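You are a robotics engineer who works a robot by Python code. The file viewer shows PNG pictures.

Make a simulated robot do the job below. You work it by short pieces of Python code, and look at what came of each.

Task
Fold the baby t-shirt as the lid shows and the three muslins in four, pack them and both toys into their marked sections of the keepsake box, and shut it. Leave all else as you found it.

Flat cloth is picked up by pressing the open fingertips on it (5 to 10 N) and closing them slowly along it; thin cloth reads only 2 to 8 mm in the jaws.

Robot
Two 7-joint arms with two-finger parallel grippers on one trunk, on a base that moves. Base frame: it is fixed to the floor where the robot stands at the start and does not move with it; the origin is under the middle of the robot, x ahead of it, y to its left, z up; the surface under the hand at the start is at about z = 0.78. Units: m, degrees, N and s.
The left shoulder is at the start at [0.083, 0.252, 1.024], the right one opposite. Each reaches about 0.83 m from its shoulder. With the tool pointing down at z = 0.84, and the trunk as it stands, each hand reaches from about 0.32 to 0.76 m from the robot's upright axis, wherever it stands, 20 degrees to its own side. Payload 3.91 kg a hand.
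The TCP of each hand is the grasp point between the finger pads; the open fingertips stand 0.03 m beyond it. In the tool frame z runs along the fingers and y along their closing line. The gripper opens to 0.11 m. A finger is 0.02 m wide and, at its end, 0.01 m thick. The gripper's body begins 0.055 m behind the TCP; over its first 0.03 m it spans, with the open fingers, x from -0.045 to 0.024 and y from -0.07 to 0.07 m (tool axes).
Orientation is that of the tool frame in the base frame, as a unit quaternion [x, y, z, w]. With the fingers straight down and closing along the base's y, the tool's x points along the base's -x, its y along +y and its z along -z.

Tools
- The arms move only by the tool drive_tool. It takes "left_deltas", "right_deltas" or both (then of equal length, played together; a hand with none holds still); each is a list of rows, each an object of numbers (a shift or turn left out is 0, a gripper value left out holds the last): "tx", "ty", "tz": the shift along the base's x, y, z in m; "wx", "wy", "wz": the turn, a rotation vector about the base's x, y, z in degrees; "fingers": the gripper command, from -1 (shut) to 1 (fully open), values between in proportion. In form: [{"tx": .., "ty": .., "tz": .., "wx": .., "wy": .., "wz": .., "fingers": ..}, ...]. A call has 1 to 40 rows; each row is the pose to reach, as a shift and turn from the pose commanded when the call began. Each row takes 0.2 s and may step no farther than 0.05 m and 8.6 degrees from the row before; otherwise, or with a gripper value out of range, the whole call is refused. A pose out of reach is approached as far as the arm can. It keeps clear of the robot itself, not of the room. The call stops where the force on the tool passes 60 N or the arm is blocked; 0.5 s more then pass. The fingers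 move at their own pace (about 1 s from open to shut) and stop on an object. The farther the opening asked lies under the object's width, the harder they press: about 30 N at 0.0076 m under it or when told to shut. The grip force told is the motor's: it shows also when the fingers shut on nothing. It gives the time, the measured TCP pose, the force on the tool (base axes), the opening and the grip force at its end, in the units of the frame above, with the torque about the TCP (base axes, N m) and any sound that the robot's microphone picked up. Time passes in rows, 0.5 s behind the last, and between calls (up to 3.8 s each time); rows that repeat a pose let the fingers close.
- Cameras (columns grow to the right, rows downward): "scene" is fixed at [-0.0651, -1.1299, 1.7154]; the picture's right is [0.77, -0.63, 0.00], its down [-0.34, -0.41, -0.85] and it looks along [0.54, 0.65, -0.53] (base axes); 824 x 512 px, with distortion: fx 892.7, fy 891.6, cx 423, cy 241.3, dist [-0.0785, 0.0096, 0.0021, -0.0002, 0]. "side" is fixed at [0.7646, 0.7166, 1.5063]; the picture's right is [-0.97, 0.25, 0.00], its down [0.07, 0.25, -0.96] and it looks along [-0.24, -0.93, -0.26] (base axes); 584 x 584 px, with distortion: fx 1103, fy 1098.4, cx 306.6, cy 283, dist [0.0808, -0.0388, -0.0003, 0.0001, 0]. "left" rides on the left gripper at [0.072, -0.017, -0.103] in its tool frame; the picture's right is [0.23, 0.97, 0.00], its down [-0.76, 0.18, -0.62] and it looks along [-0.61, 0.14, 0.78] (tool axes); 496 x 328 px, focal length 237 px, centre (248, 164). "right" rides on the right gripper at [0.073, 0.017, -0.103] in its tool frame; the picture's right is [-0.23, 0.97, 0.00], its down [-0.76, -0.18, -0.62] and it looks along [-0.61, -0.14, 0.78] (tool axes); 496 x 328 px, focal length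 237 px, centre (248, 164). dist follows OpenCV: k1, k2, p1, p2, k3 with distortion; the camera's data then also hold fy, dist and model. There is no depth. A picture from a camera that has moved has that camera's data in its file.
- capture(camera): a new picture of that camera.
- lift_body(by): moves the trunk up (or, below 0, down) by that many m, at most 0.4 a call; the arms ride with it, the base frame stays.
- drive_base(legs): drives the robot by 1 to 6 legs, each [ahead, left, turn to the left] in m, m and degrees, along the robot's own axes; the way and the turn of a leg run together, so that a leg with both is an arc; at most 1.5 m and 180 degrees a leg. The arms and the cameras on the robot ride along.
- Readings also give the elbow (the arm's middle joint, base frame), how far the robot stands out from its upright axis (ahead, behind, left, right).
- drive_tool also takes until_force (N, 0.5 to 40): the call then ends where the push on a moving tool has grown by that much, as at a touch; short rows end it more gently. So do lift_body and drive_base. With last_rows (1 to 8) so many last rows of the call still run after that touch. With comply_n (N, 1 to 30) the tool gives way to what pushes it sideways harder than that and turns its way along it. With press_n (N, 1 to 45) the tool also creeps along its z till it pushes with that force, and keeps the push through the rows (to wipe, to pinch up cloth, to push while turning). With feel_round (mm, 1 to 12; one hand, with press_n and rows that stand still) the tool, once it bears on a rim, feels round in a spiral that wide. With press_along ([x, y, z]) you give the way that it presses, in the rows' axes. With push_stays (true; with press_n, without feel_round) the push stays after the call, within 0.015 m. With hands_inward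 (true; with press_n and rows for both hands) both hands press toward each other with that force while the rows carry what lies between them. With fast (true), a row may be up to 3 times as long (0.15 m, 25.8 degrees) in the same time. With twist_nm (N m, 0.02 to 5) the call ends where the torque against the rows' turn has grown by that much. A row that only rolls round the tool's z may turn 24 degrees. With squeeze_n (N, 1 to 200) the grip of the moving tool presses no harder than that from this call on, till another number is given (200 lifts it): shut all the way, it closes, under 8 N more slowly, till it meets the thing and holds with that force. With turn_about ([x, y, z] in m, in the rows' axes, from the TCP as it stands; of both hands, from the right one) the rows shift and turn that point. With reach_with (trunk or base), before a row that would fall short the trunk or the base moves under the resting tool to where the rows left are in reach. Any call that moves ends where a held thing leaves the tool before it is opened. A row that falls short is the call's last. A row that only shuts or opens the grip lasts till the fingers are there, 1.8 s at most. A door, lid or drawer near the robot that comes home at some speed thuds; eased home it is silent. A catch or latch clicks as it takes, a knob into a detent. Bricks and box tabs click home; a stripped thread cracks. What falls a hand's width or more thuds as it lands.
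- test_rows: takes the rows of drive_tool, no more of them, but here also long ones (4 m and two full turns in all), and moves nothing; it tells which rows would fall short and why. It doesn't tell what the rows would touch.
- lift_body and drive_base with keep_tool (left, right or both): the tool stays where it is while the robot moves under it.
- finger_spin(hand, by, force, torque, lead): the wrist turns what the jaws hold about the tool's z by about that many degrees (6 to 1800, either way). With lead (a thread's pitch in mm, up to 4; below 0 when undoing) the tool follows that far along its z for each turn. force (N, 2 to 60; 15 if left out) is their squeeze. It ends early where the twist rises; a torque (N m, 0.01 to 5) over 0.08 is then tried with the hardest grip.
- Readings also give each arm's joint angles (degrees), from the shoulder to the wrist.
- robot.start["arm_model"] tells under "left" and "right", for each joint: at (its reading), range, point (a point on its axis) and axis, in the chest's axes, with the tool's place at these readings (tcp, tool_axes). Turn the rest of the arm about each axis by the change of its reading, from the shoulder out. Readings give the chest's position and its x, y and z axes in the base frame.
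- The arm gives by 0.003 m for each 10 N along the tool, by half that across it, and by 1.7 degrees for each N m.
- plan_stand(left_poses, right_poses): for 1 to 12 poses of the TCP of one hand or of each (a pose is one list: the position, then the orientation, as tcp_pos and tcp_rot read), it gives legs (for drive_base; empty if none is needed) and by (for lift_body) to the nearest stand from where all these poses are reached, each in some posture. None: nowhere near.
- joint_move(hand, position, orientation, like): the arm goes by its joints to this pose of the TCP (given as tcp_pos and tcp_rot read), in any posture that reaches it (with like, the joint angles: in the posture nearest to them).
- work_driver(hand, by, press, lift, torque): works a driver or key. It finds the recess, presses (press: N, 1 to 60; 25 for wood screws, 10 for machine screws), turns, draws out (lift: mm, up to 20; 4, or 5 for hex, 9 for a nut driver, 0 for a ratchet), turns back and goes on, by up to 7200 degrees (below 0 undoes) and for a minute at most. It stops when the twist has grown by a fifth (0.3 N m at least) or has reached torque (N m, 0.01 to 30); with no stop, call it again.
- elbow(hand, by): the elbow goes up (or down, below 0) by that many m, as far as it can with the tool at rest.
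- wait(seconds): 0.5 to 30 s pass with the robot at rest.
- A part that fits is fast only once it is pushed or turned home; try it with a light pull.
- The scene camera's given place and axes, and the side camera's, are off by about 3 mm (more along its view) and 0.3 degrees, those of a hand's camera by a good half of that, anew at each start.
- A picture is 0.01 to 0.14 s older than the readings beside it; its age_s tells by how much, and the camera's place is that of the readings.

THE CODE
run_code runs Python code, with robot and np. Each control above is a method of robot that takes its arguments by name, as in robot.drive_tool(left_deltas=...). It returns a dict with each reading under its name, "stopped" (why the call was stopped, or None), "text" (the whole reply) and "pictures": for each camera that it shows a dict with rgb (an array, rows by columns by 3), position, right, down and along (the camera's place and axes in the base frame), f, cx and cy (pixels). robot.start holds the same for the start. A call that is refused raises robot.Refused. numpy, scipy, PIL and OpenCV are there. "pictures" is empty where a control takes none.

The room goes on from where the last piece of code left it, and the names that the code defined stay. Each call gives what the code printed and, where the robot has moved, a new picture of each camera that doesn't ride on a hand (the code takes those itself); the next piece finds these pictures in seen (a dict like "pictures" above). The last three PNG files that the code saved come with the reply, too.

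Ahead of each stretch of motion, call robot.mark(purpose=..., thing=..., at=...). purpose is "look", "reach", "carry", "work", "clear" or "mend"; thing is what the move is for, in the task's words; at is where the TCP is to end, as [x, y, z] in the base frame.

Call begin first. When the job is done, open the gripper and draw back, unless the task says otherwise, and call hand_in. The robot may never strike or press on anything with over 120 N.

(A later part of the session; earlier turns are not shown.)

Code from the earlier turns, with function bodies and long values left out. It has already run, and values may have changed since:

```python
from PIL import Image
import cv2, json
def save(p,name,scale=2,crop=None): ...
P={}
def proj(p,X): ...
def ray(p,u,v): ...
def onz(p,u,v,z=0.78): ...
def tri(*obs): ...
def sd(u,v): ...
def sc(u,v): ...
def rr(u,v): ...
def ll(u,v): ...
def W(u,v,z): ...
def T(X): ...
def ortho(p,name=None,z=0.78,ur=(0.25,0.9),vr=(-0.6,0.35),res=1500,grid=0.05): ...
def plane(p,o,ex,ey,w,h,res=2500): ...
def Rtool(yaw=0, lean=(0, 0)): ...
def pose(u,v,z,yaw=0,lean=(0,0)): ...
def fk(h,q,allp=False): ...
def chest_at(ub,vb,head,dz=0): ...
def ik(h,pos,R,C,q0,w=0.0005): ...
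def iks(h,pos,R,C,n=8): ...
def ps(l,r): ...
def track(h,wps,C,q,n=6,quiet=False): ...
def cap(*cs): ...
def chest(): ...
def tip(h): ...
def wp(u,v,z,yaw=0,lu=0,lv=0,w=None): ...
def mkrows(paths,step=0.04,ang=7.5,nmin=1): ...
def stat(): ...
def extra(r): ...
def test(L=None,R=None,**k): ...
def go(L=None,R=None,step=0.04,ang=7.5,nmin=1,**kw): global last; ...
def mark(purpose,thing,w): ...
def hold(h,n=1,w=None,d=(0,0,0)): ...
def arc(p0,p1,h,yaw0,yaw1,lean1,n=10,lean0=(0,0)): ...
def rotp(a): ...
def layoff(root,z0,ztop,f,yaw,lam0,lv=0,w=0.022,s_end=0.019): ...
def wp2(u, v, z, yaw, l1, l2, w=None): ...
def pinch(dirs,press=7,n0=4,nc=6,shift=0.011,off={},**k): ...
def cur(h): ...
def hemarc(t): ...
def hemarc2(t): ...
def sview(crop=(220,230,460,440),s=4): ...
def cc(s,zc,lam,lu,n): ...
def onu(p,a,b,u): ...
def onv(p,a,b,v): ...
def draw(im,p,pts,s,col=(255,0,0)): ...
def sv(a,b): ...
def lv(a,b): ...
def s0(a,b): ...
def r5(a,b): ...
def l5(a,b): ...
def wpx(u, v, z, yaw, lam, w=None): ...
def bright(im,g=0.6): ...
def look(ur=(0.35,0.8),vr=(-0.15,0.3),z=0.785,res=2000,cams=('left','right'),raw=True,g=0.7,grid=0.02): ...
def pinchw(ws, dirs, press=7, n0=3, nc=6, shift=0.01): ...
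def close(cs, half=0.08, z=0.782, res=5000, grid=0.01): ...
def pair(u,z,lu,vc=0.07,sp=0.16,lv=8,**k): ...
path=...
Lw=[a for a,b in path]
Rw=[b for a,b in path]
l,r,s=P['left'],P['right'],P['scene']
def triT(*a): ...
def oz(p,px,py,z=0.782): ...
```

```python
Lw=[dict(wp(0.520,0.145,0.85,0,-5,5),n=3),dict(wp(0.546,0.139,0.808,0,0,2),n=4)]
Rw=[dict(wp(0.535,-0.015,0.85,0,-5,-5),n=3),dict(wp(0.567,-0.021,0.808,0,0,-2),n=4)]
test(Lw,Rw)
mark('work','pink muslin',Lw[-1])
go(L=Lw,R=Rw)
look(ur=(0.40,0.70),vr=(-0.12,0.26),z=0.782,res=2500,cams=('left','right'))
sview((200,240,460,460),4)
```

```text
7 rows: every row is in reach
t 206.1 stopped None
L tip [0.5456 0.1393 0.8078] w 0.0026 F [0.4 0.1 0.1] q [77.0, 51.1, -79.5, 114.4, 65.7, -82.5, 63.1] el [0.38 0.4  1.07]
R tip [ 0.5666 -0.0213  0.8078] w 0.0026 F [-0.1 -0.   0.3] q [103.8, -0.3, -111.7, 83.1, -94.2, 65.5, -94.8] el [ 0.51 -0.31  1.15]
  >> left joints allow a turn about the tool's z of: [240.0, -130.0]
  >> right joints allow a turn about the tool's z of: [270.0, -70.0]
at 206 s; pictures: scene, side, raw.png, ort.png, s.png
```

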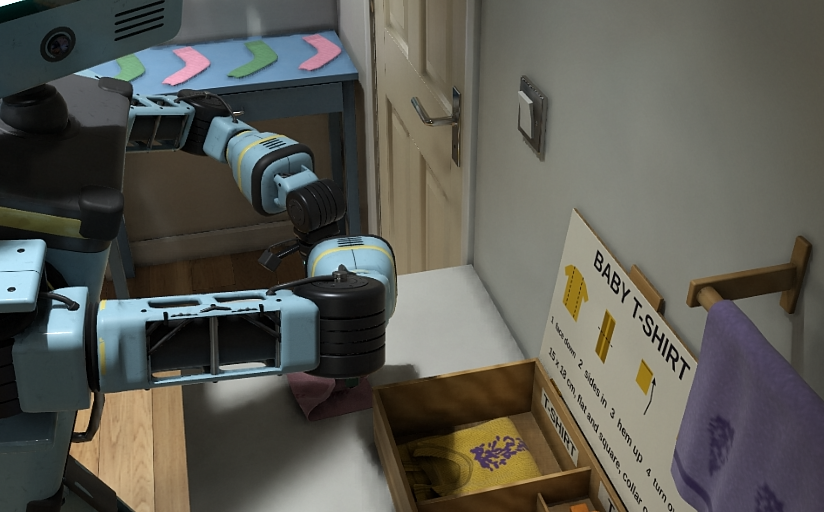

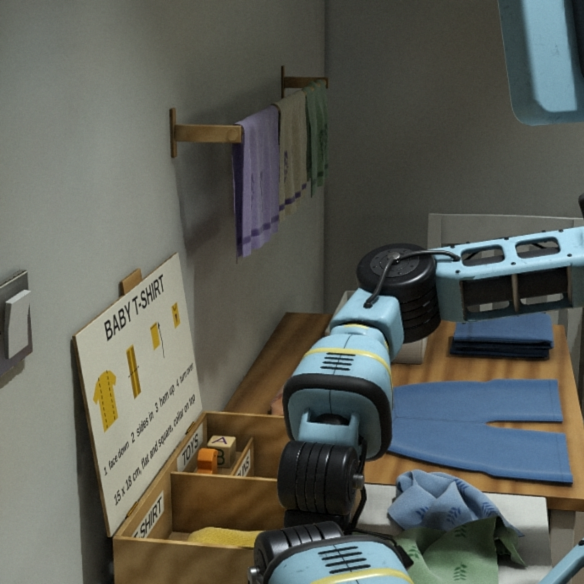

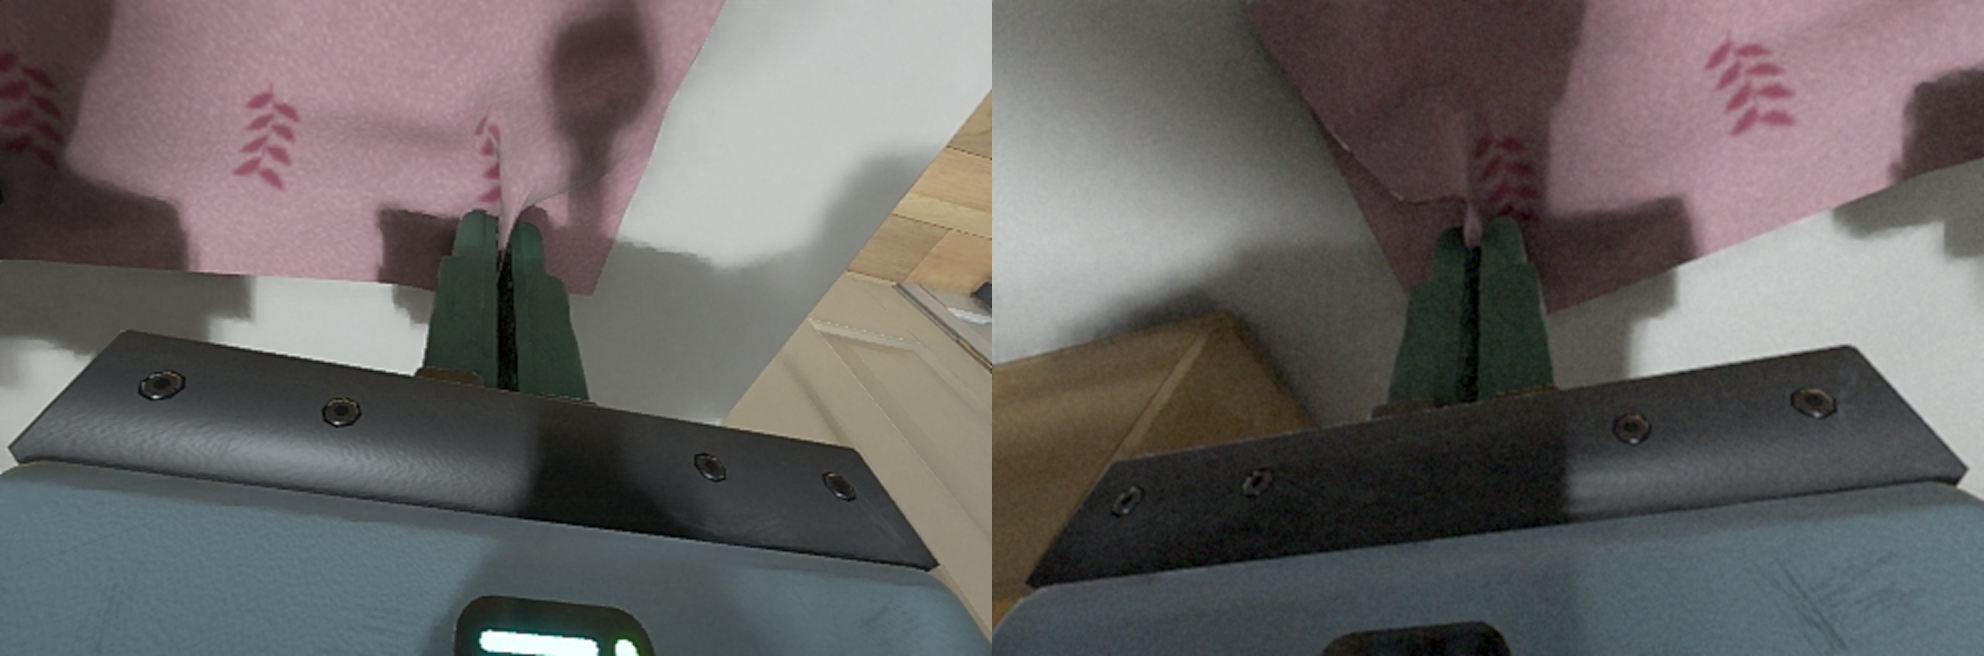

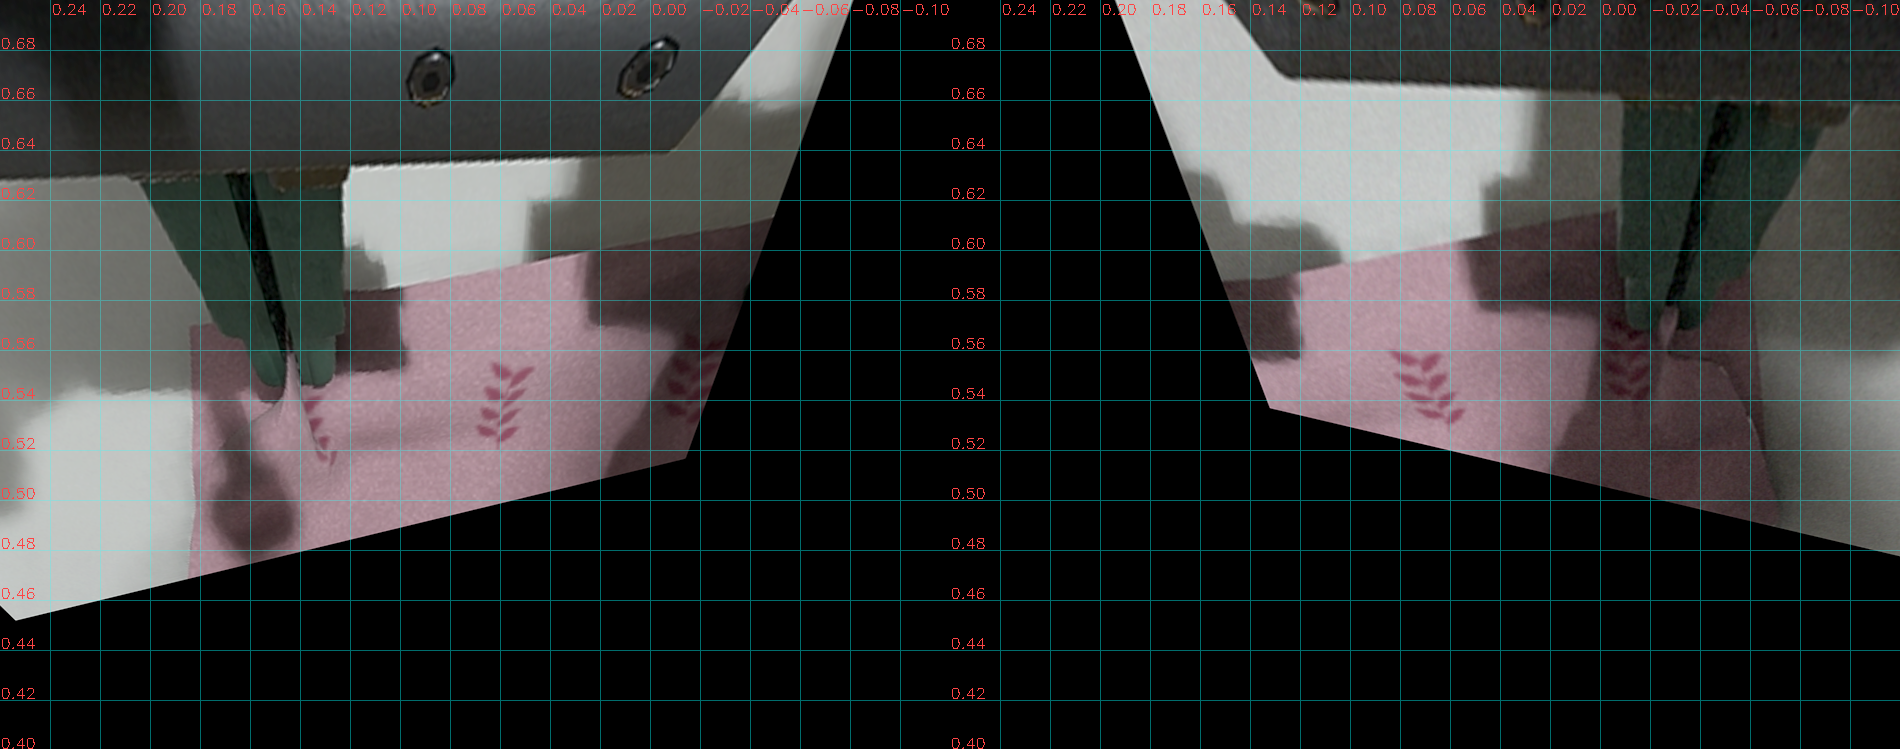

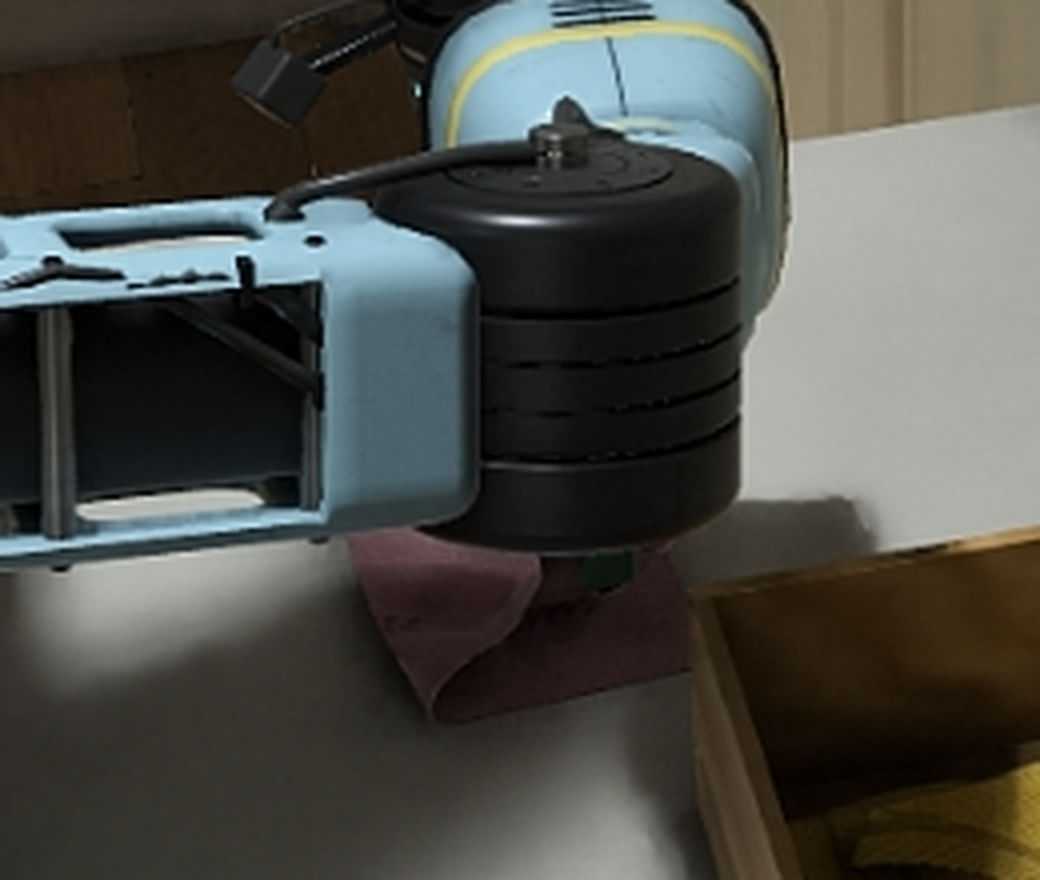

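```python
l,r,s=P['left'],P['right'],P['scene']
print('edge',triT((l,94,135.5),(r,352.5,129)))
print('edge2',triT((l,190,140),(r,454,90)))
print('mid leaf',triT((l,135,70),(r,380,44)))
print('bottom L corner',oz(l,297,147.5),'R side',oz(r,205,135),oz(r,175,80))
for nm,(x,y) in dict(foldR=(438,722),side=(688,670),foldtop=(350,540)).items(): print(nm,oz(s,200+x/4,240+y/4))
```

```text
edge (array([0.5801, 0.0419, 0.8108]), [0.0029, 0.0029])
edge2 (array([0.5718, 0.1036, 0.8046]), [0.003, 0.003])
mid leaf (array([0.5382, 0.0633, 0.7913]), [0.0037, 0.0037])
bottom L corner [0.569  0.1847 0.782 ] R side [ 0.5802 -0.0579  0.782 ] [ 0.5355 -0.0628  0.782 ]
foldR [ 0.4955 -0.0635  0.782 ]
side [ 0.5914 -0.0586  0.782 ]
foldtop [0.4764 0.0473 0.782 ]
at 206 s; pictures: none, as the robot has not moved
```

```python
Lw=[dict(wp(0.551,0.139,0.7845,0,0,0),n=3)];Rw=[dict(wp(0.569,-0.021,0.7845,0,0,0),n=3)]
mark('work','pink muslin',Lw[-1])
go(L=Lw,R=Rw)
Lw=[dict(wp(0.551,0.139,0.7845),n=1)]+[dict(wp(0.551,0.139+w/2-0.002,0.7845,w=w),n=1) for w in (0.014,0.022,0.03,0.038,0.046,0.046)]
Rw=[dict(wp(0.569,-0.021,0.7845),n=1)]+[dict(wp(0.569,-0.021-w/2+0.002,0.7845,w=w),n=1) for w in (0.014,0.02,0.026,0.032,0.038,0.038)]
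go(L=Lw,R=Rw,press_n=2,press_along=[0,0,-1])
close({'left':(0.54,0.14),'right':(0.55,-0.02)},half=0.09,z=0.784,res=4500)
sview((200,240,460,460),4)
```

```text
t 207.0 stopped None
L tip [0.551  0.139  0.7847] w 0.0026 F [0.2 0.1 0.1] q [75.8, 48.5, -81.0, 110.8, 62.6, -82.3, 62.7] el [0.39 0.39 1.06]
R tip [ 0.5691 -0.0206  0.7855] w 0.0026 F [-0.6 -0.1  1.9] q [101.6, -2.8, -113.2, 78.4, -94.6, 66.0, -96.3] el [ 0.51 -0.3   1.13]
  >> left joints allow a turn about the tool's z of: [240.0, -140.0]
  >> right joints allow a turn about the tool's z of: [270.0, -70.0]
t 208.7 stopped None
L tip [0.5511 0.1603 0.7838] w 0.046 F [ 0.2 -0.4  0.3] q [75.2, 51.7, -80.3, 110.8, 63.6, -80.6, 59.6] el [0.38 0.41 1.07]
R tip [ 0.5695 -0.0381  0.7841] w 0.0383 F [0.2 0.2 1.4] q [101.9, -0.1, -113.6, 81.0, -94.9, 65.7, -96.0] el [ 0.51 -0.31  1.13]
  >> left joints allow a turn about the tool's z of: [240.0, -140.0]
  >> right joints allow a turn about the tool's z of: [270.0, -70.0]
at 209 s; pictures: scene, side, raw.png, ort.png, s.png
```

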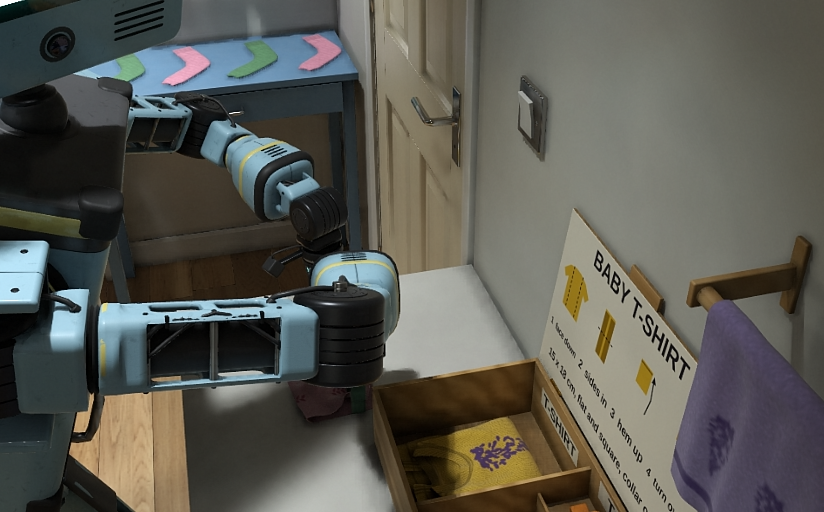

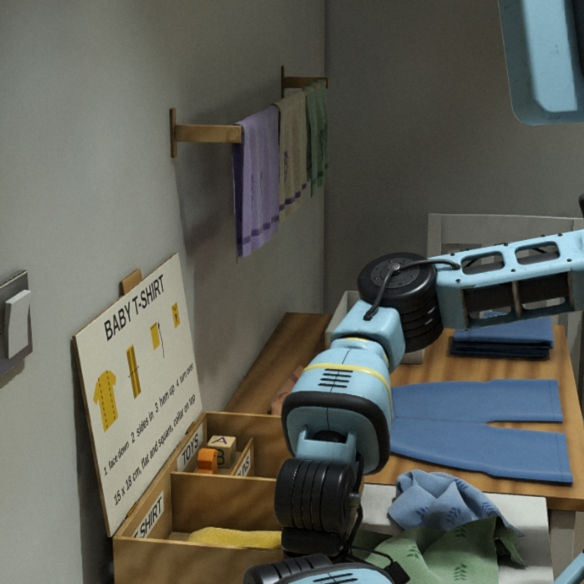

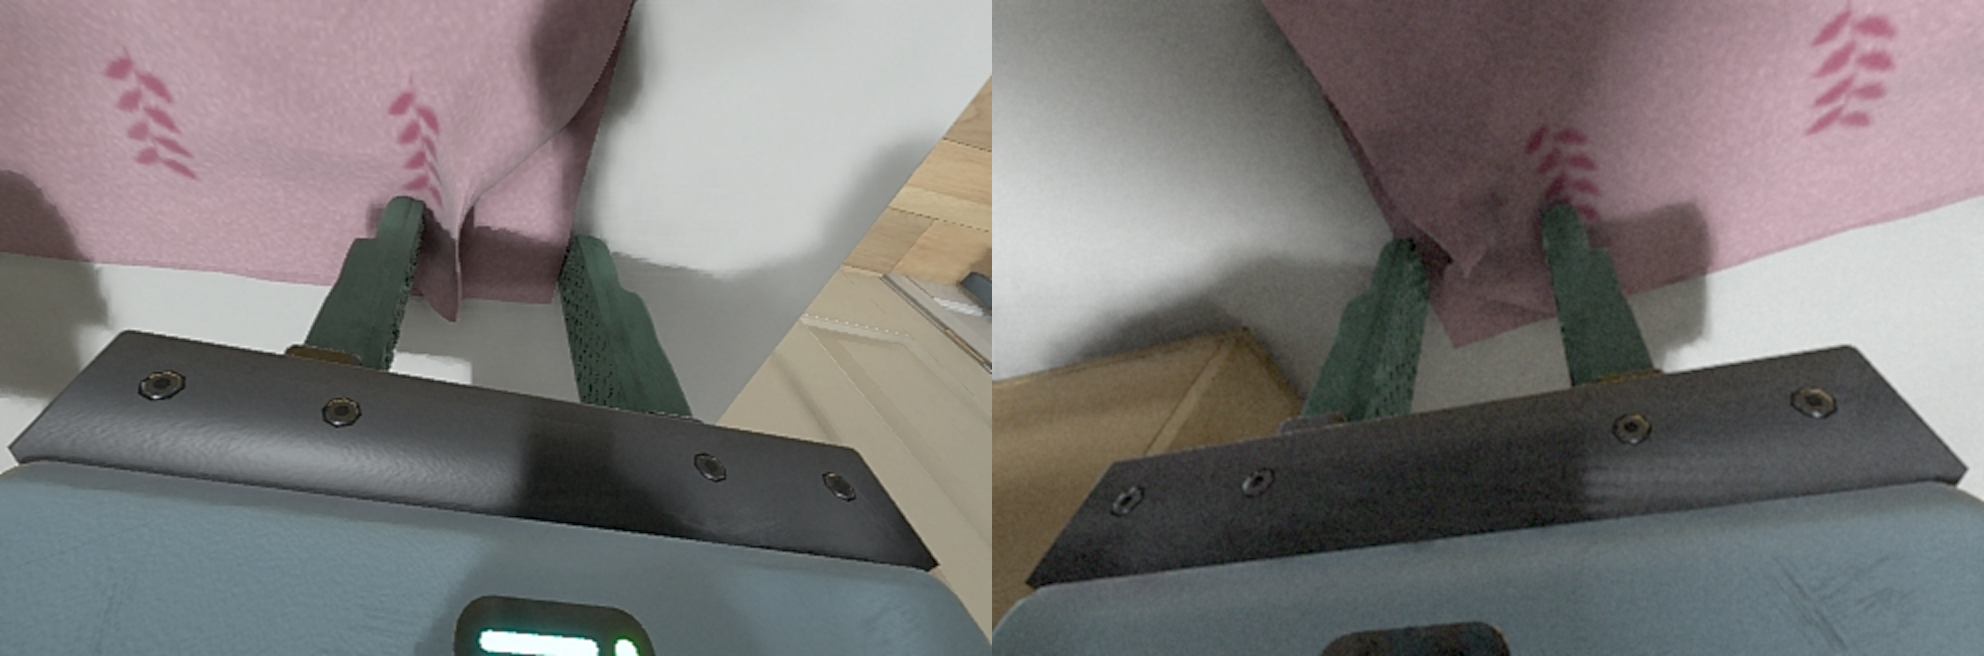

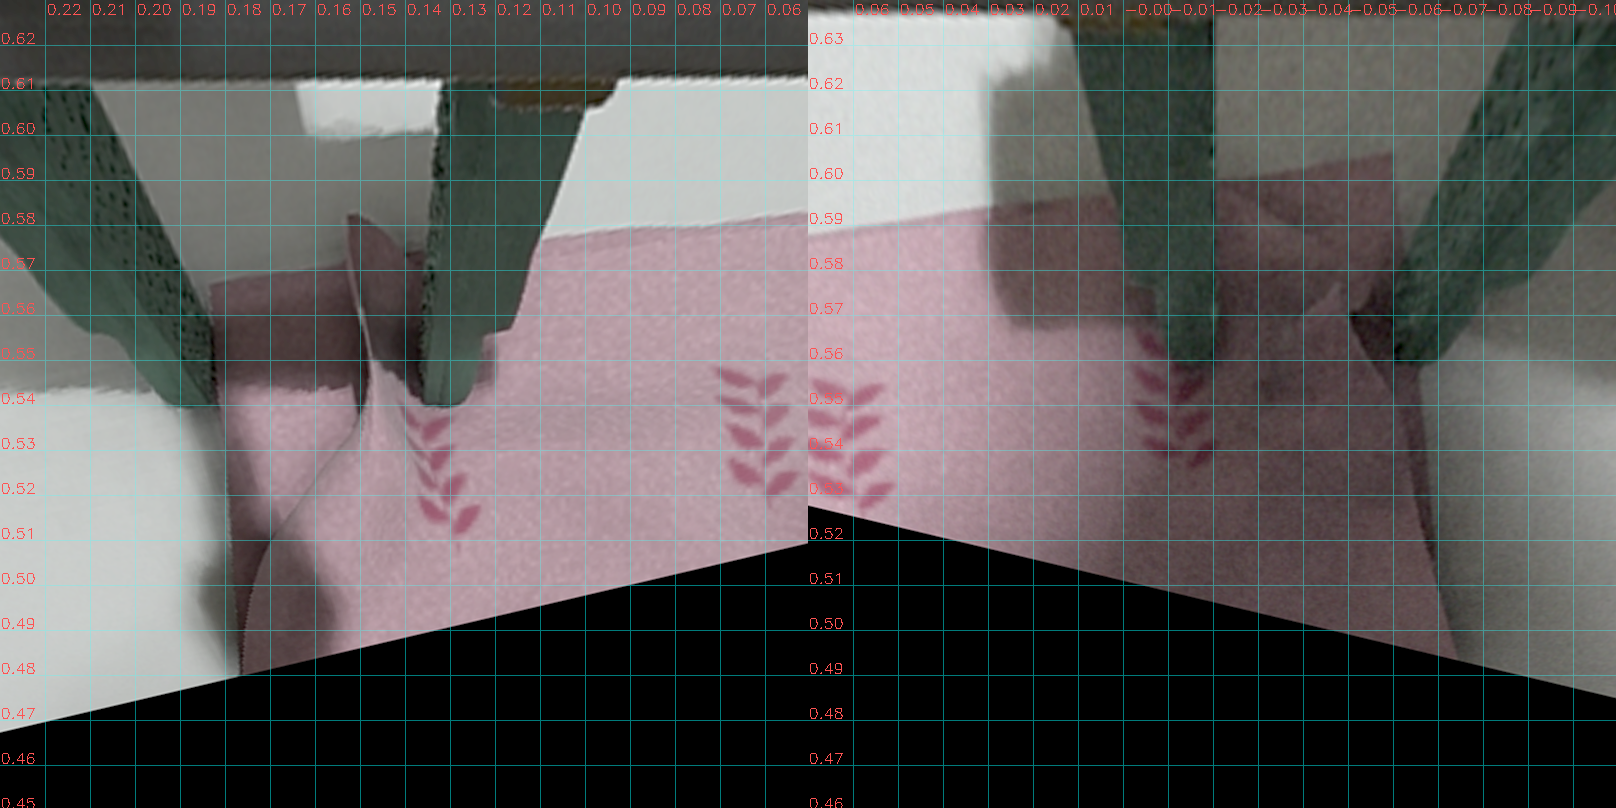

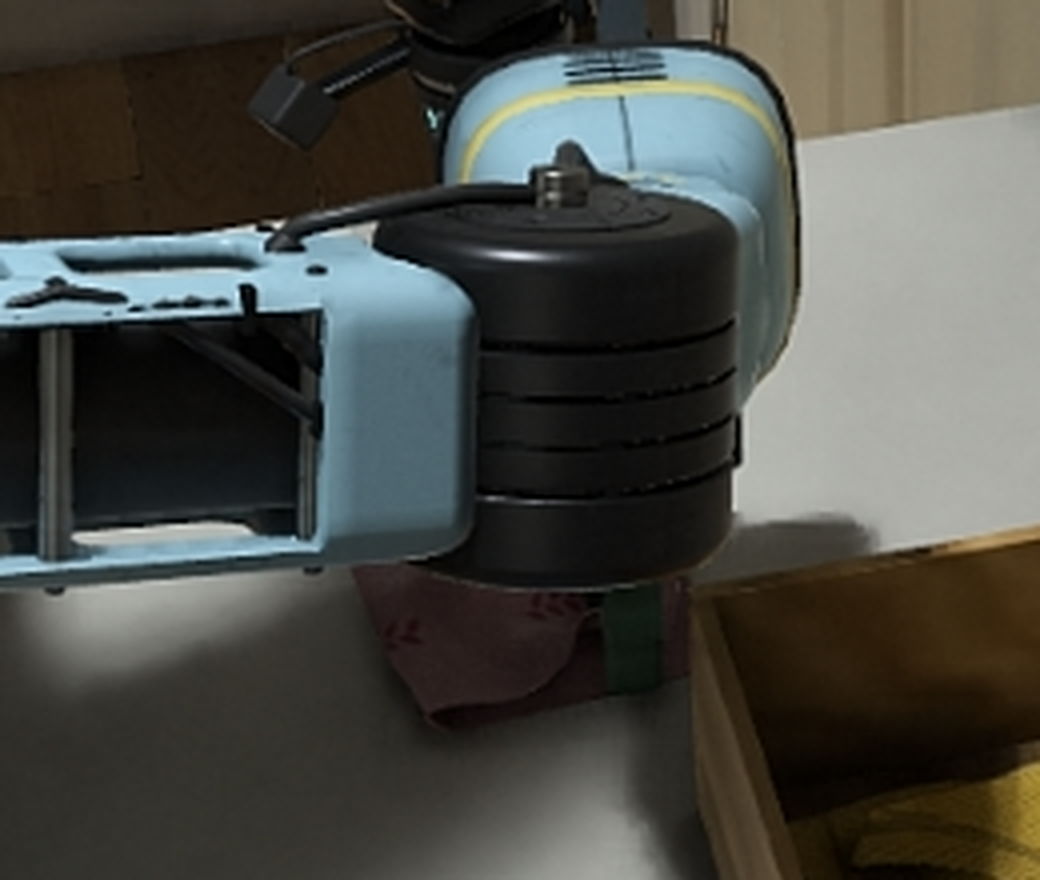

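```python
def zoom(c,box,s=8,name=None,lo=1,hi=99.5):
    x0,y0,x1,y1=box;a=P[c]['rgb'][y0:y1,x0:x1].astype(float)
    a=cv2.resize(a,None,fx=s,fy=s,interpolation=cv2.INTER_CUBIC);l_,h_=np.percentile(a,lo),np.percentile(a,hi)
    a=(np.clip((a-l_)/(h_-l_),0,1)**0.7*255).astype(np.uint8)
    if name: Image.fromarray(a).save(name)
    return a
def capavg(c,n=6):
    acc=0
    for i in range(n):
        cap(c);acc=acc+P[c]['rgb'].astype(float)
    P[c]=dict(P[c],rgb=(acc/n).round().astype(np.uint8))
capavg('right');capavg('scene');capavg('left')
Image.fromarray(np.hstack([zoom('left',(180,60,300,180),7),zoom('right',(180,70,300,190),7)])).save('raw.png')
zoom('scene',(290,375,380,430),12,'s.png')
```

```text
at 209 s; pictures: raw.png, s.png
```

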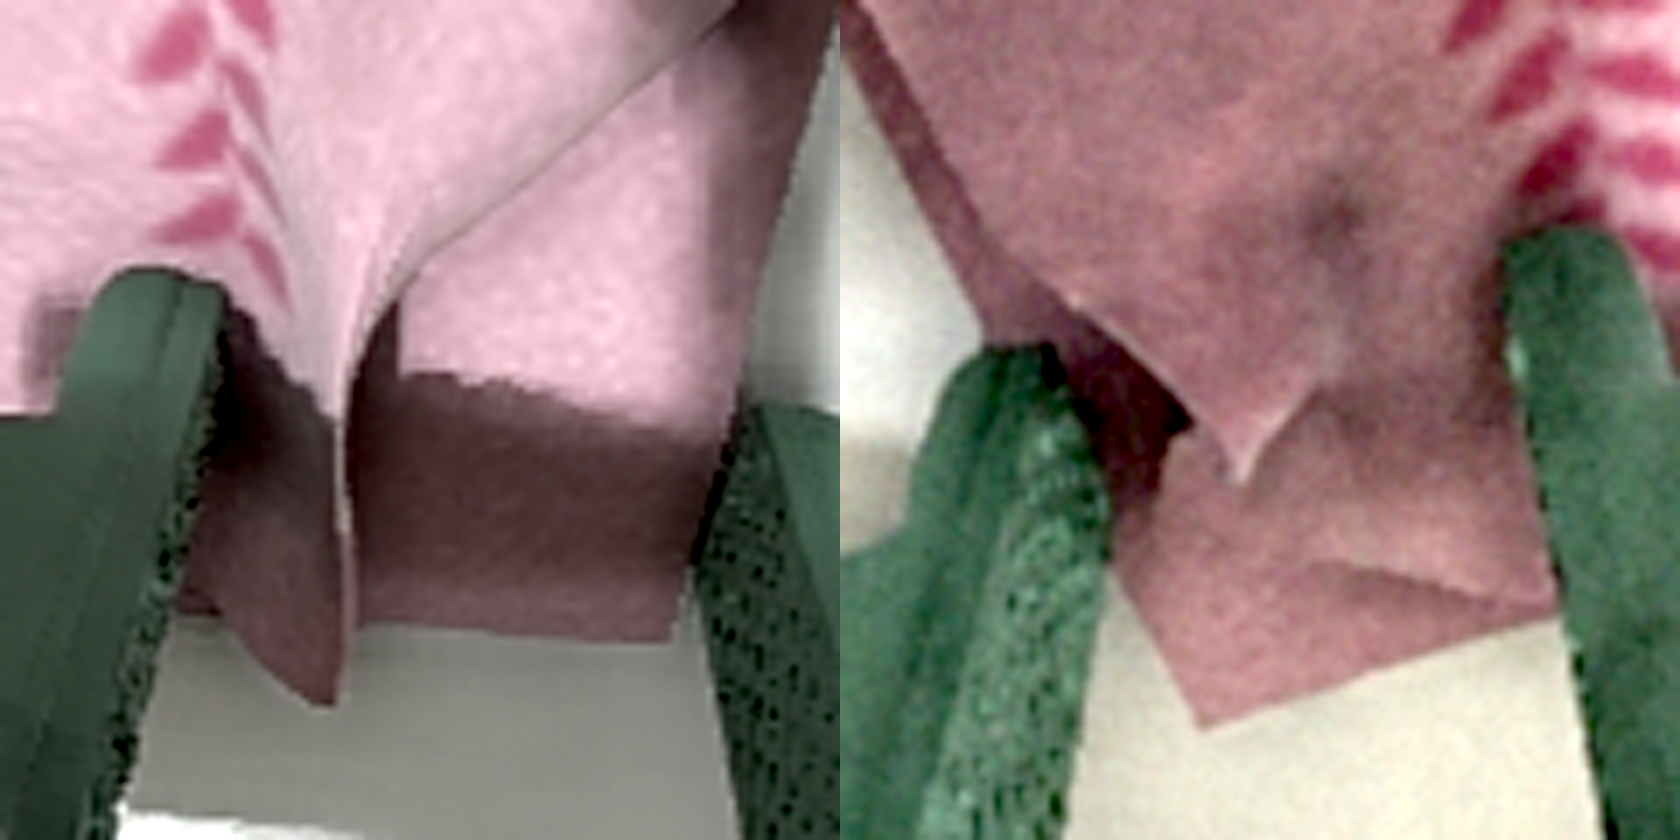

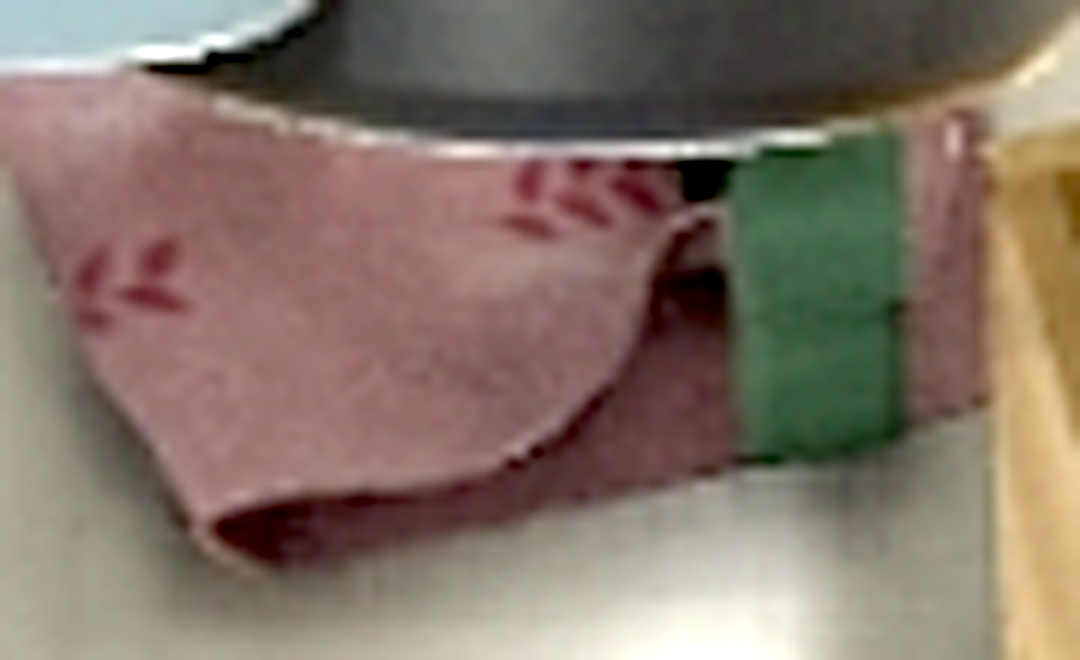

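```python
Lw=[dict(wp(0.553,0.160,0.797),n=2),dict(wp(0.555,0.178,0.796),n=2),dict(wp(0.556,0.192,0.790),n=2),dict(wp(0.556,0.198,0.7845),n=2),dict(wp(0.556,0.198,0.7845),n=1),dict(wp(0.53,0.21,0.85),n=3)]
Rw=[dict(wp(0.567,-0.040,0.812),n=2),dict(wp(0.564,-0.064,0.810),n=2),dict(wp(0.572,-0.066,0.795),n=2),dict(wp(0.582,-0.067,0.7855),n=2),dict(wp(0.582,-0.067,0.7855),n=1),dict(wp(0.56,-0.03,0.86),n=3)]
test(Lw,Rw)
mark('work','pink muslin',Lw[3])
go(L=Lw,R=Rw)
look(ur=(0.42,0.66),vr=(-0.10,0.24),z=0.784,res=2800,cams=('left','right'))
sview((200,240,460,460),4)
```

```text
12 rows: every row is in reach
t 211.7 stopped None
L tip [0.5301 0.2093 0.8502] w 0.046 F [-0.1 -0.   0.2] q [77.8, 63.4, -74.9, 120.8, 70.5, -84.9, 56.6] el [0.34 0.45 1.11]
R tip [ 0.5595 -0.0304  0.86  ] w 0.0383 F [-0.1 -0.3  0.2] q [109.1, 1.3, -108.3, 88.7, -91.0, 71.8, -92.6] el [ 0.52 -0.32  1.18]
  >> left joints allow a turn about the tool's z of: [230.0, -120.0]
  >> right joints allow a turn about the tool's z of: [260.0, -80.0]
at 212 s; pictures: scene, side, raw.png, ort.png, s.png
```

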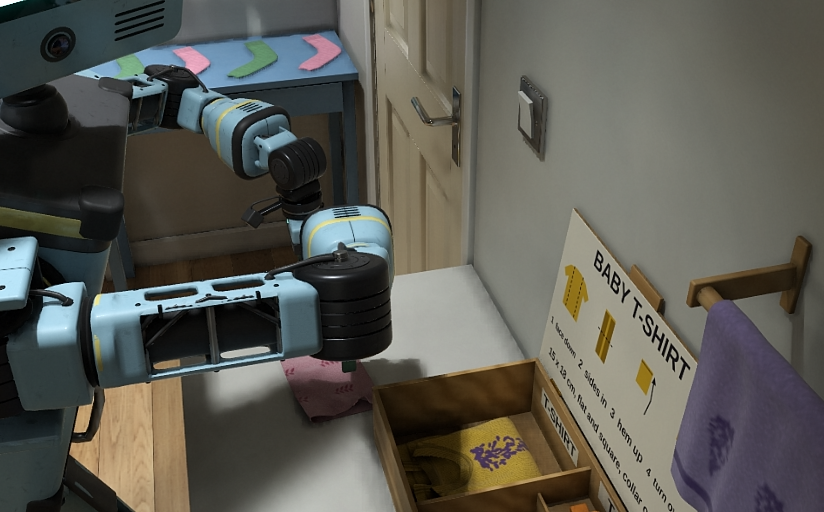

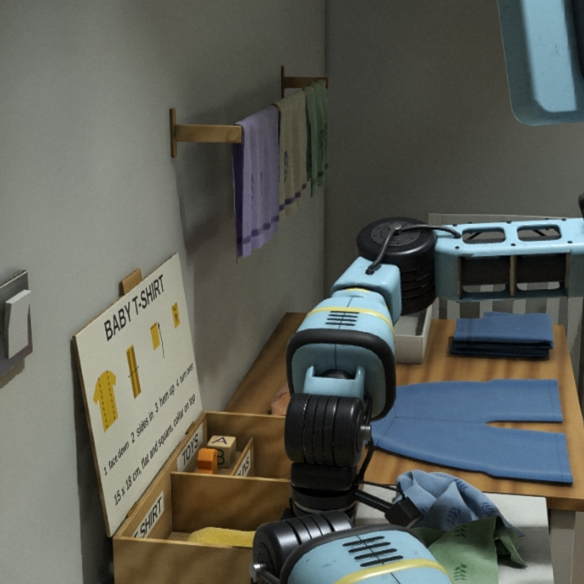

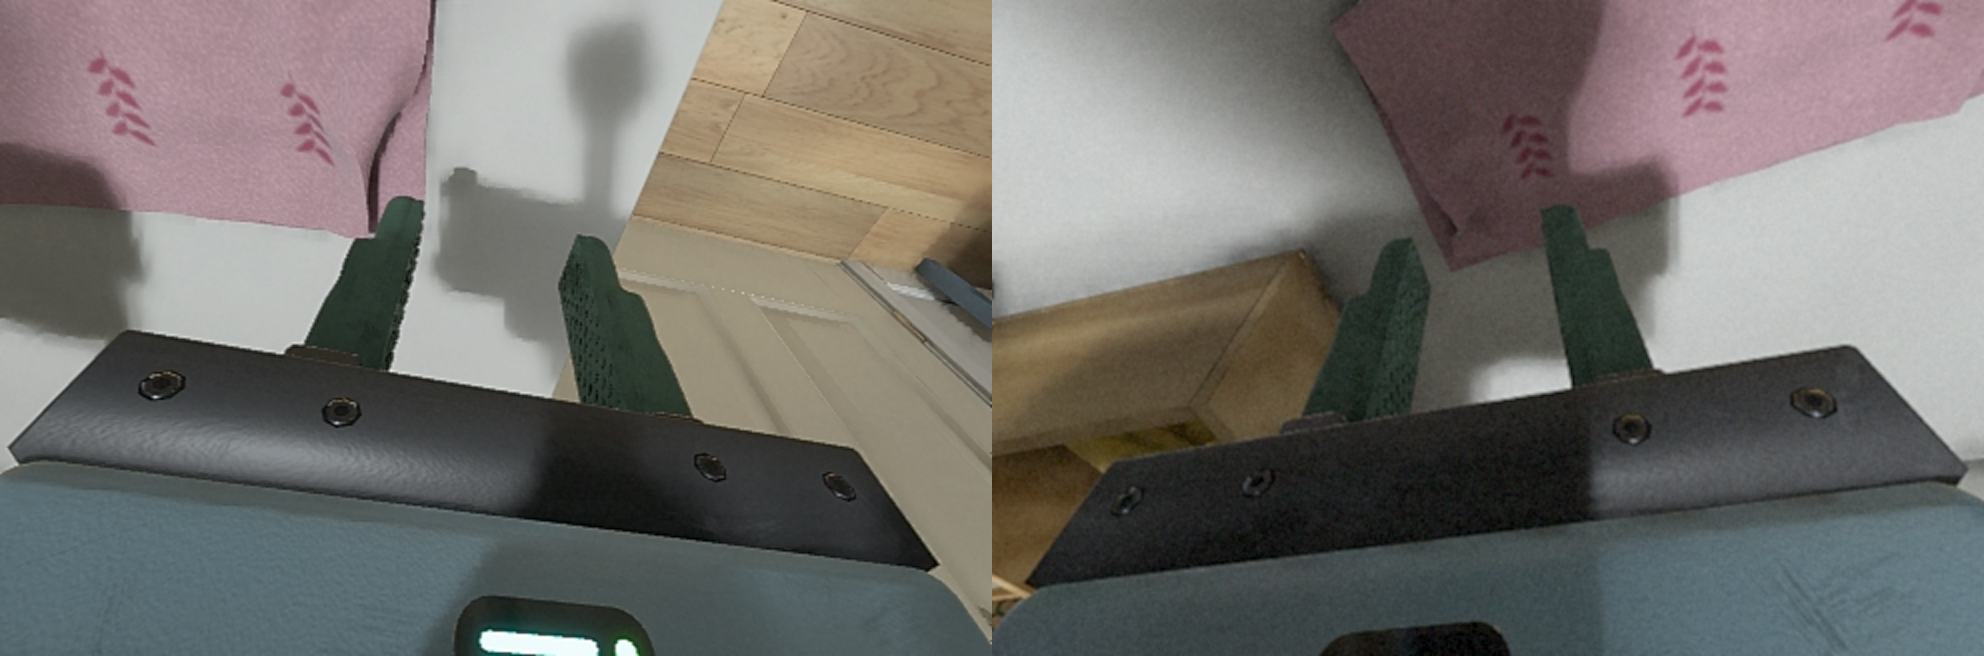

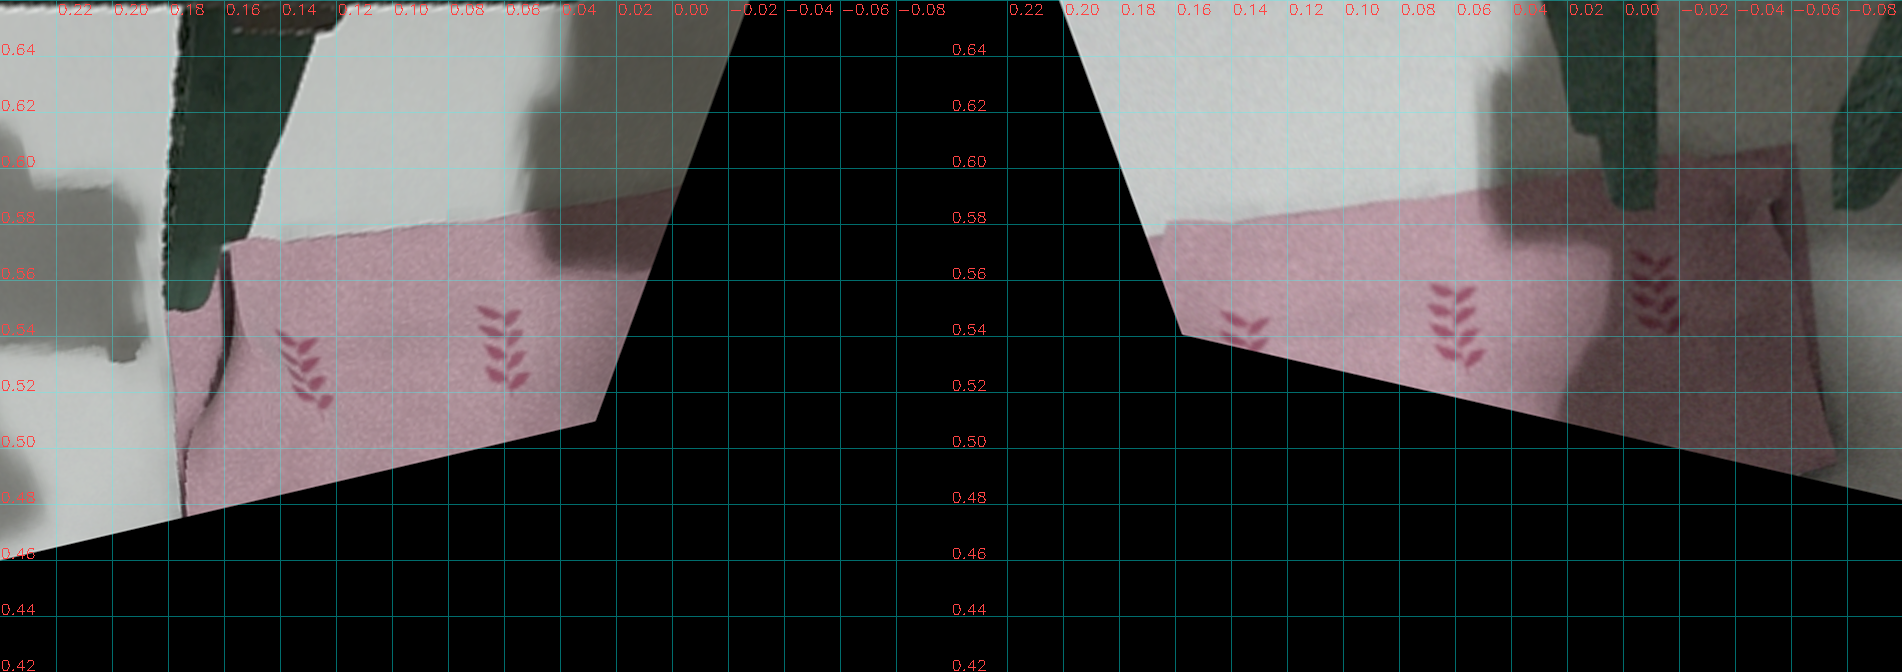

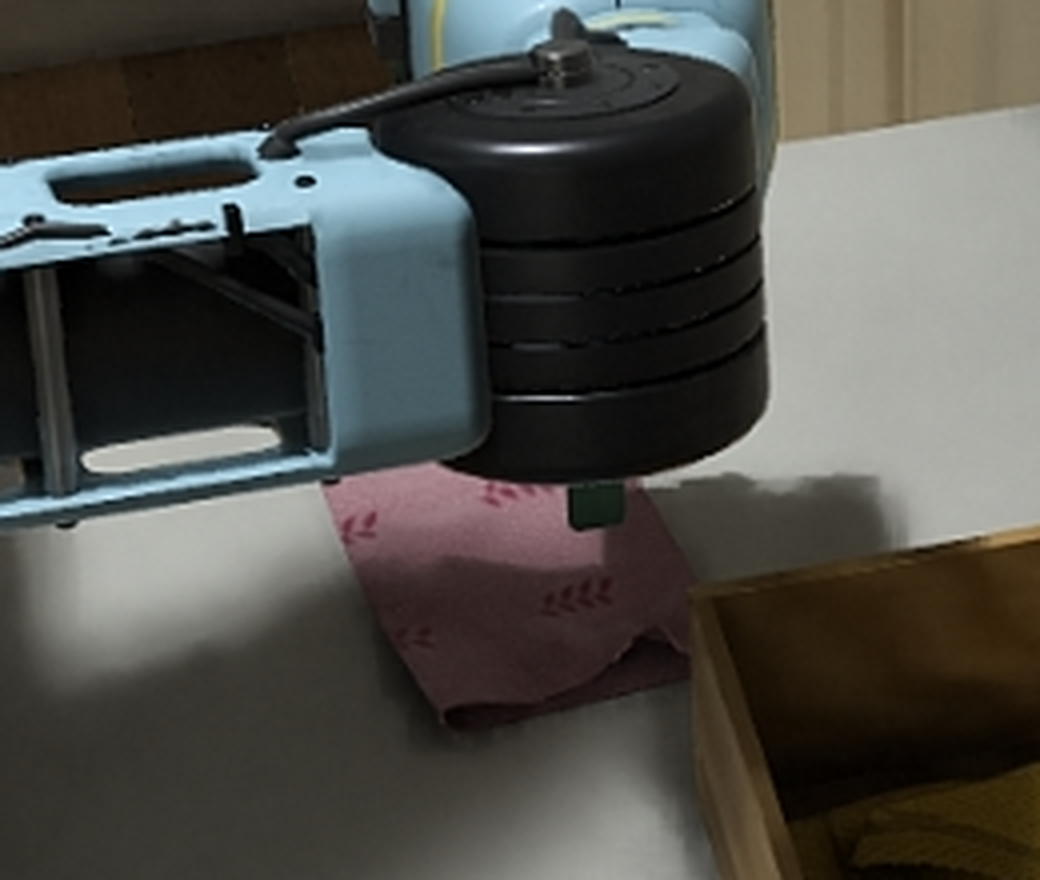

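```python
w1=wp(0.540,0.045,0.812,7.7,w=0.052);w2=wp(0.538,0.053,0.7845,7.7,w=0.052)
test(R=[w1,w2])
mark('reach','pink muslin',w2)
go(R=[dict(w1,n=4),dict(w2,n=3)])
pinchw({'R':w2},{'R':None},press=8,n0=3,nc=8)
look(ur=(0.42,0.66),vr=(-0.10,0.24),z=0.784,res=2800,cams=('left','right'))
sview((200,240,460,460),4)
```

```text
4 rows: every row is in reach
t 213.5 stopped None
L tip [0.53   0.2096 0.8502] w 0.046 F [-0.1 -0.2  0.2] q [77.7, 63.4, -74.9, 120.8, 70.6, -84.9, 56.5] el [0.34 0.45 1.11]
R tip [0.5379 0.053  0.7844] w 0.0524 F [ 0.7 -0.5  0.7] q [98.6, -14.4, -111.8, 69.2, -94.3, 68.3, -101.1] el [ 0.49 -0.23  1.12]
  >> right joints allow a turn about the tool's z of: [270.0, -70.0]
t 217.1 stopped None
L tip [0.5298 0.2096 0.8502] w 0.046 F [-0.  -0.2  0.3] q [77.7, 63.4, -74.9, 120.7, 70.6, -84.8, 56.5] el [0.34 0.45 1.11]
R tip [0.5381 0.0545 0.7813] w 0.0077 F [0.1 0.4 7. ] q [98.5, -14.8, -112.0, 68.8, -94.7, 68.3, -101.0] el [ 0.49 -0.23  1.12]
  >> left_mean force: [-0.14, -0.17, 0.22]
  >> right_mean force: [-0.54, -0.61, 8.07]
  >> right joints allow a turn about the tool's z of: [290.0, -70.0]
at 217 s; pictures: scene, side, raw.png, ort.png, s.png
```

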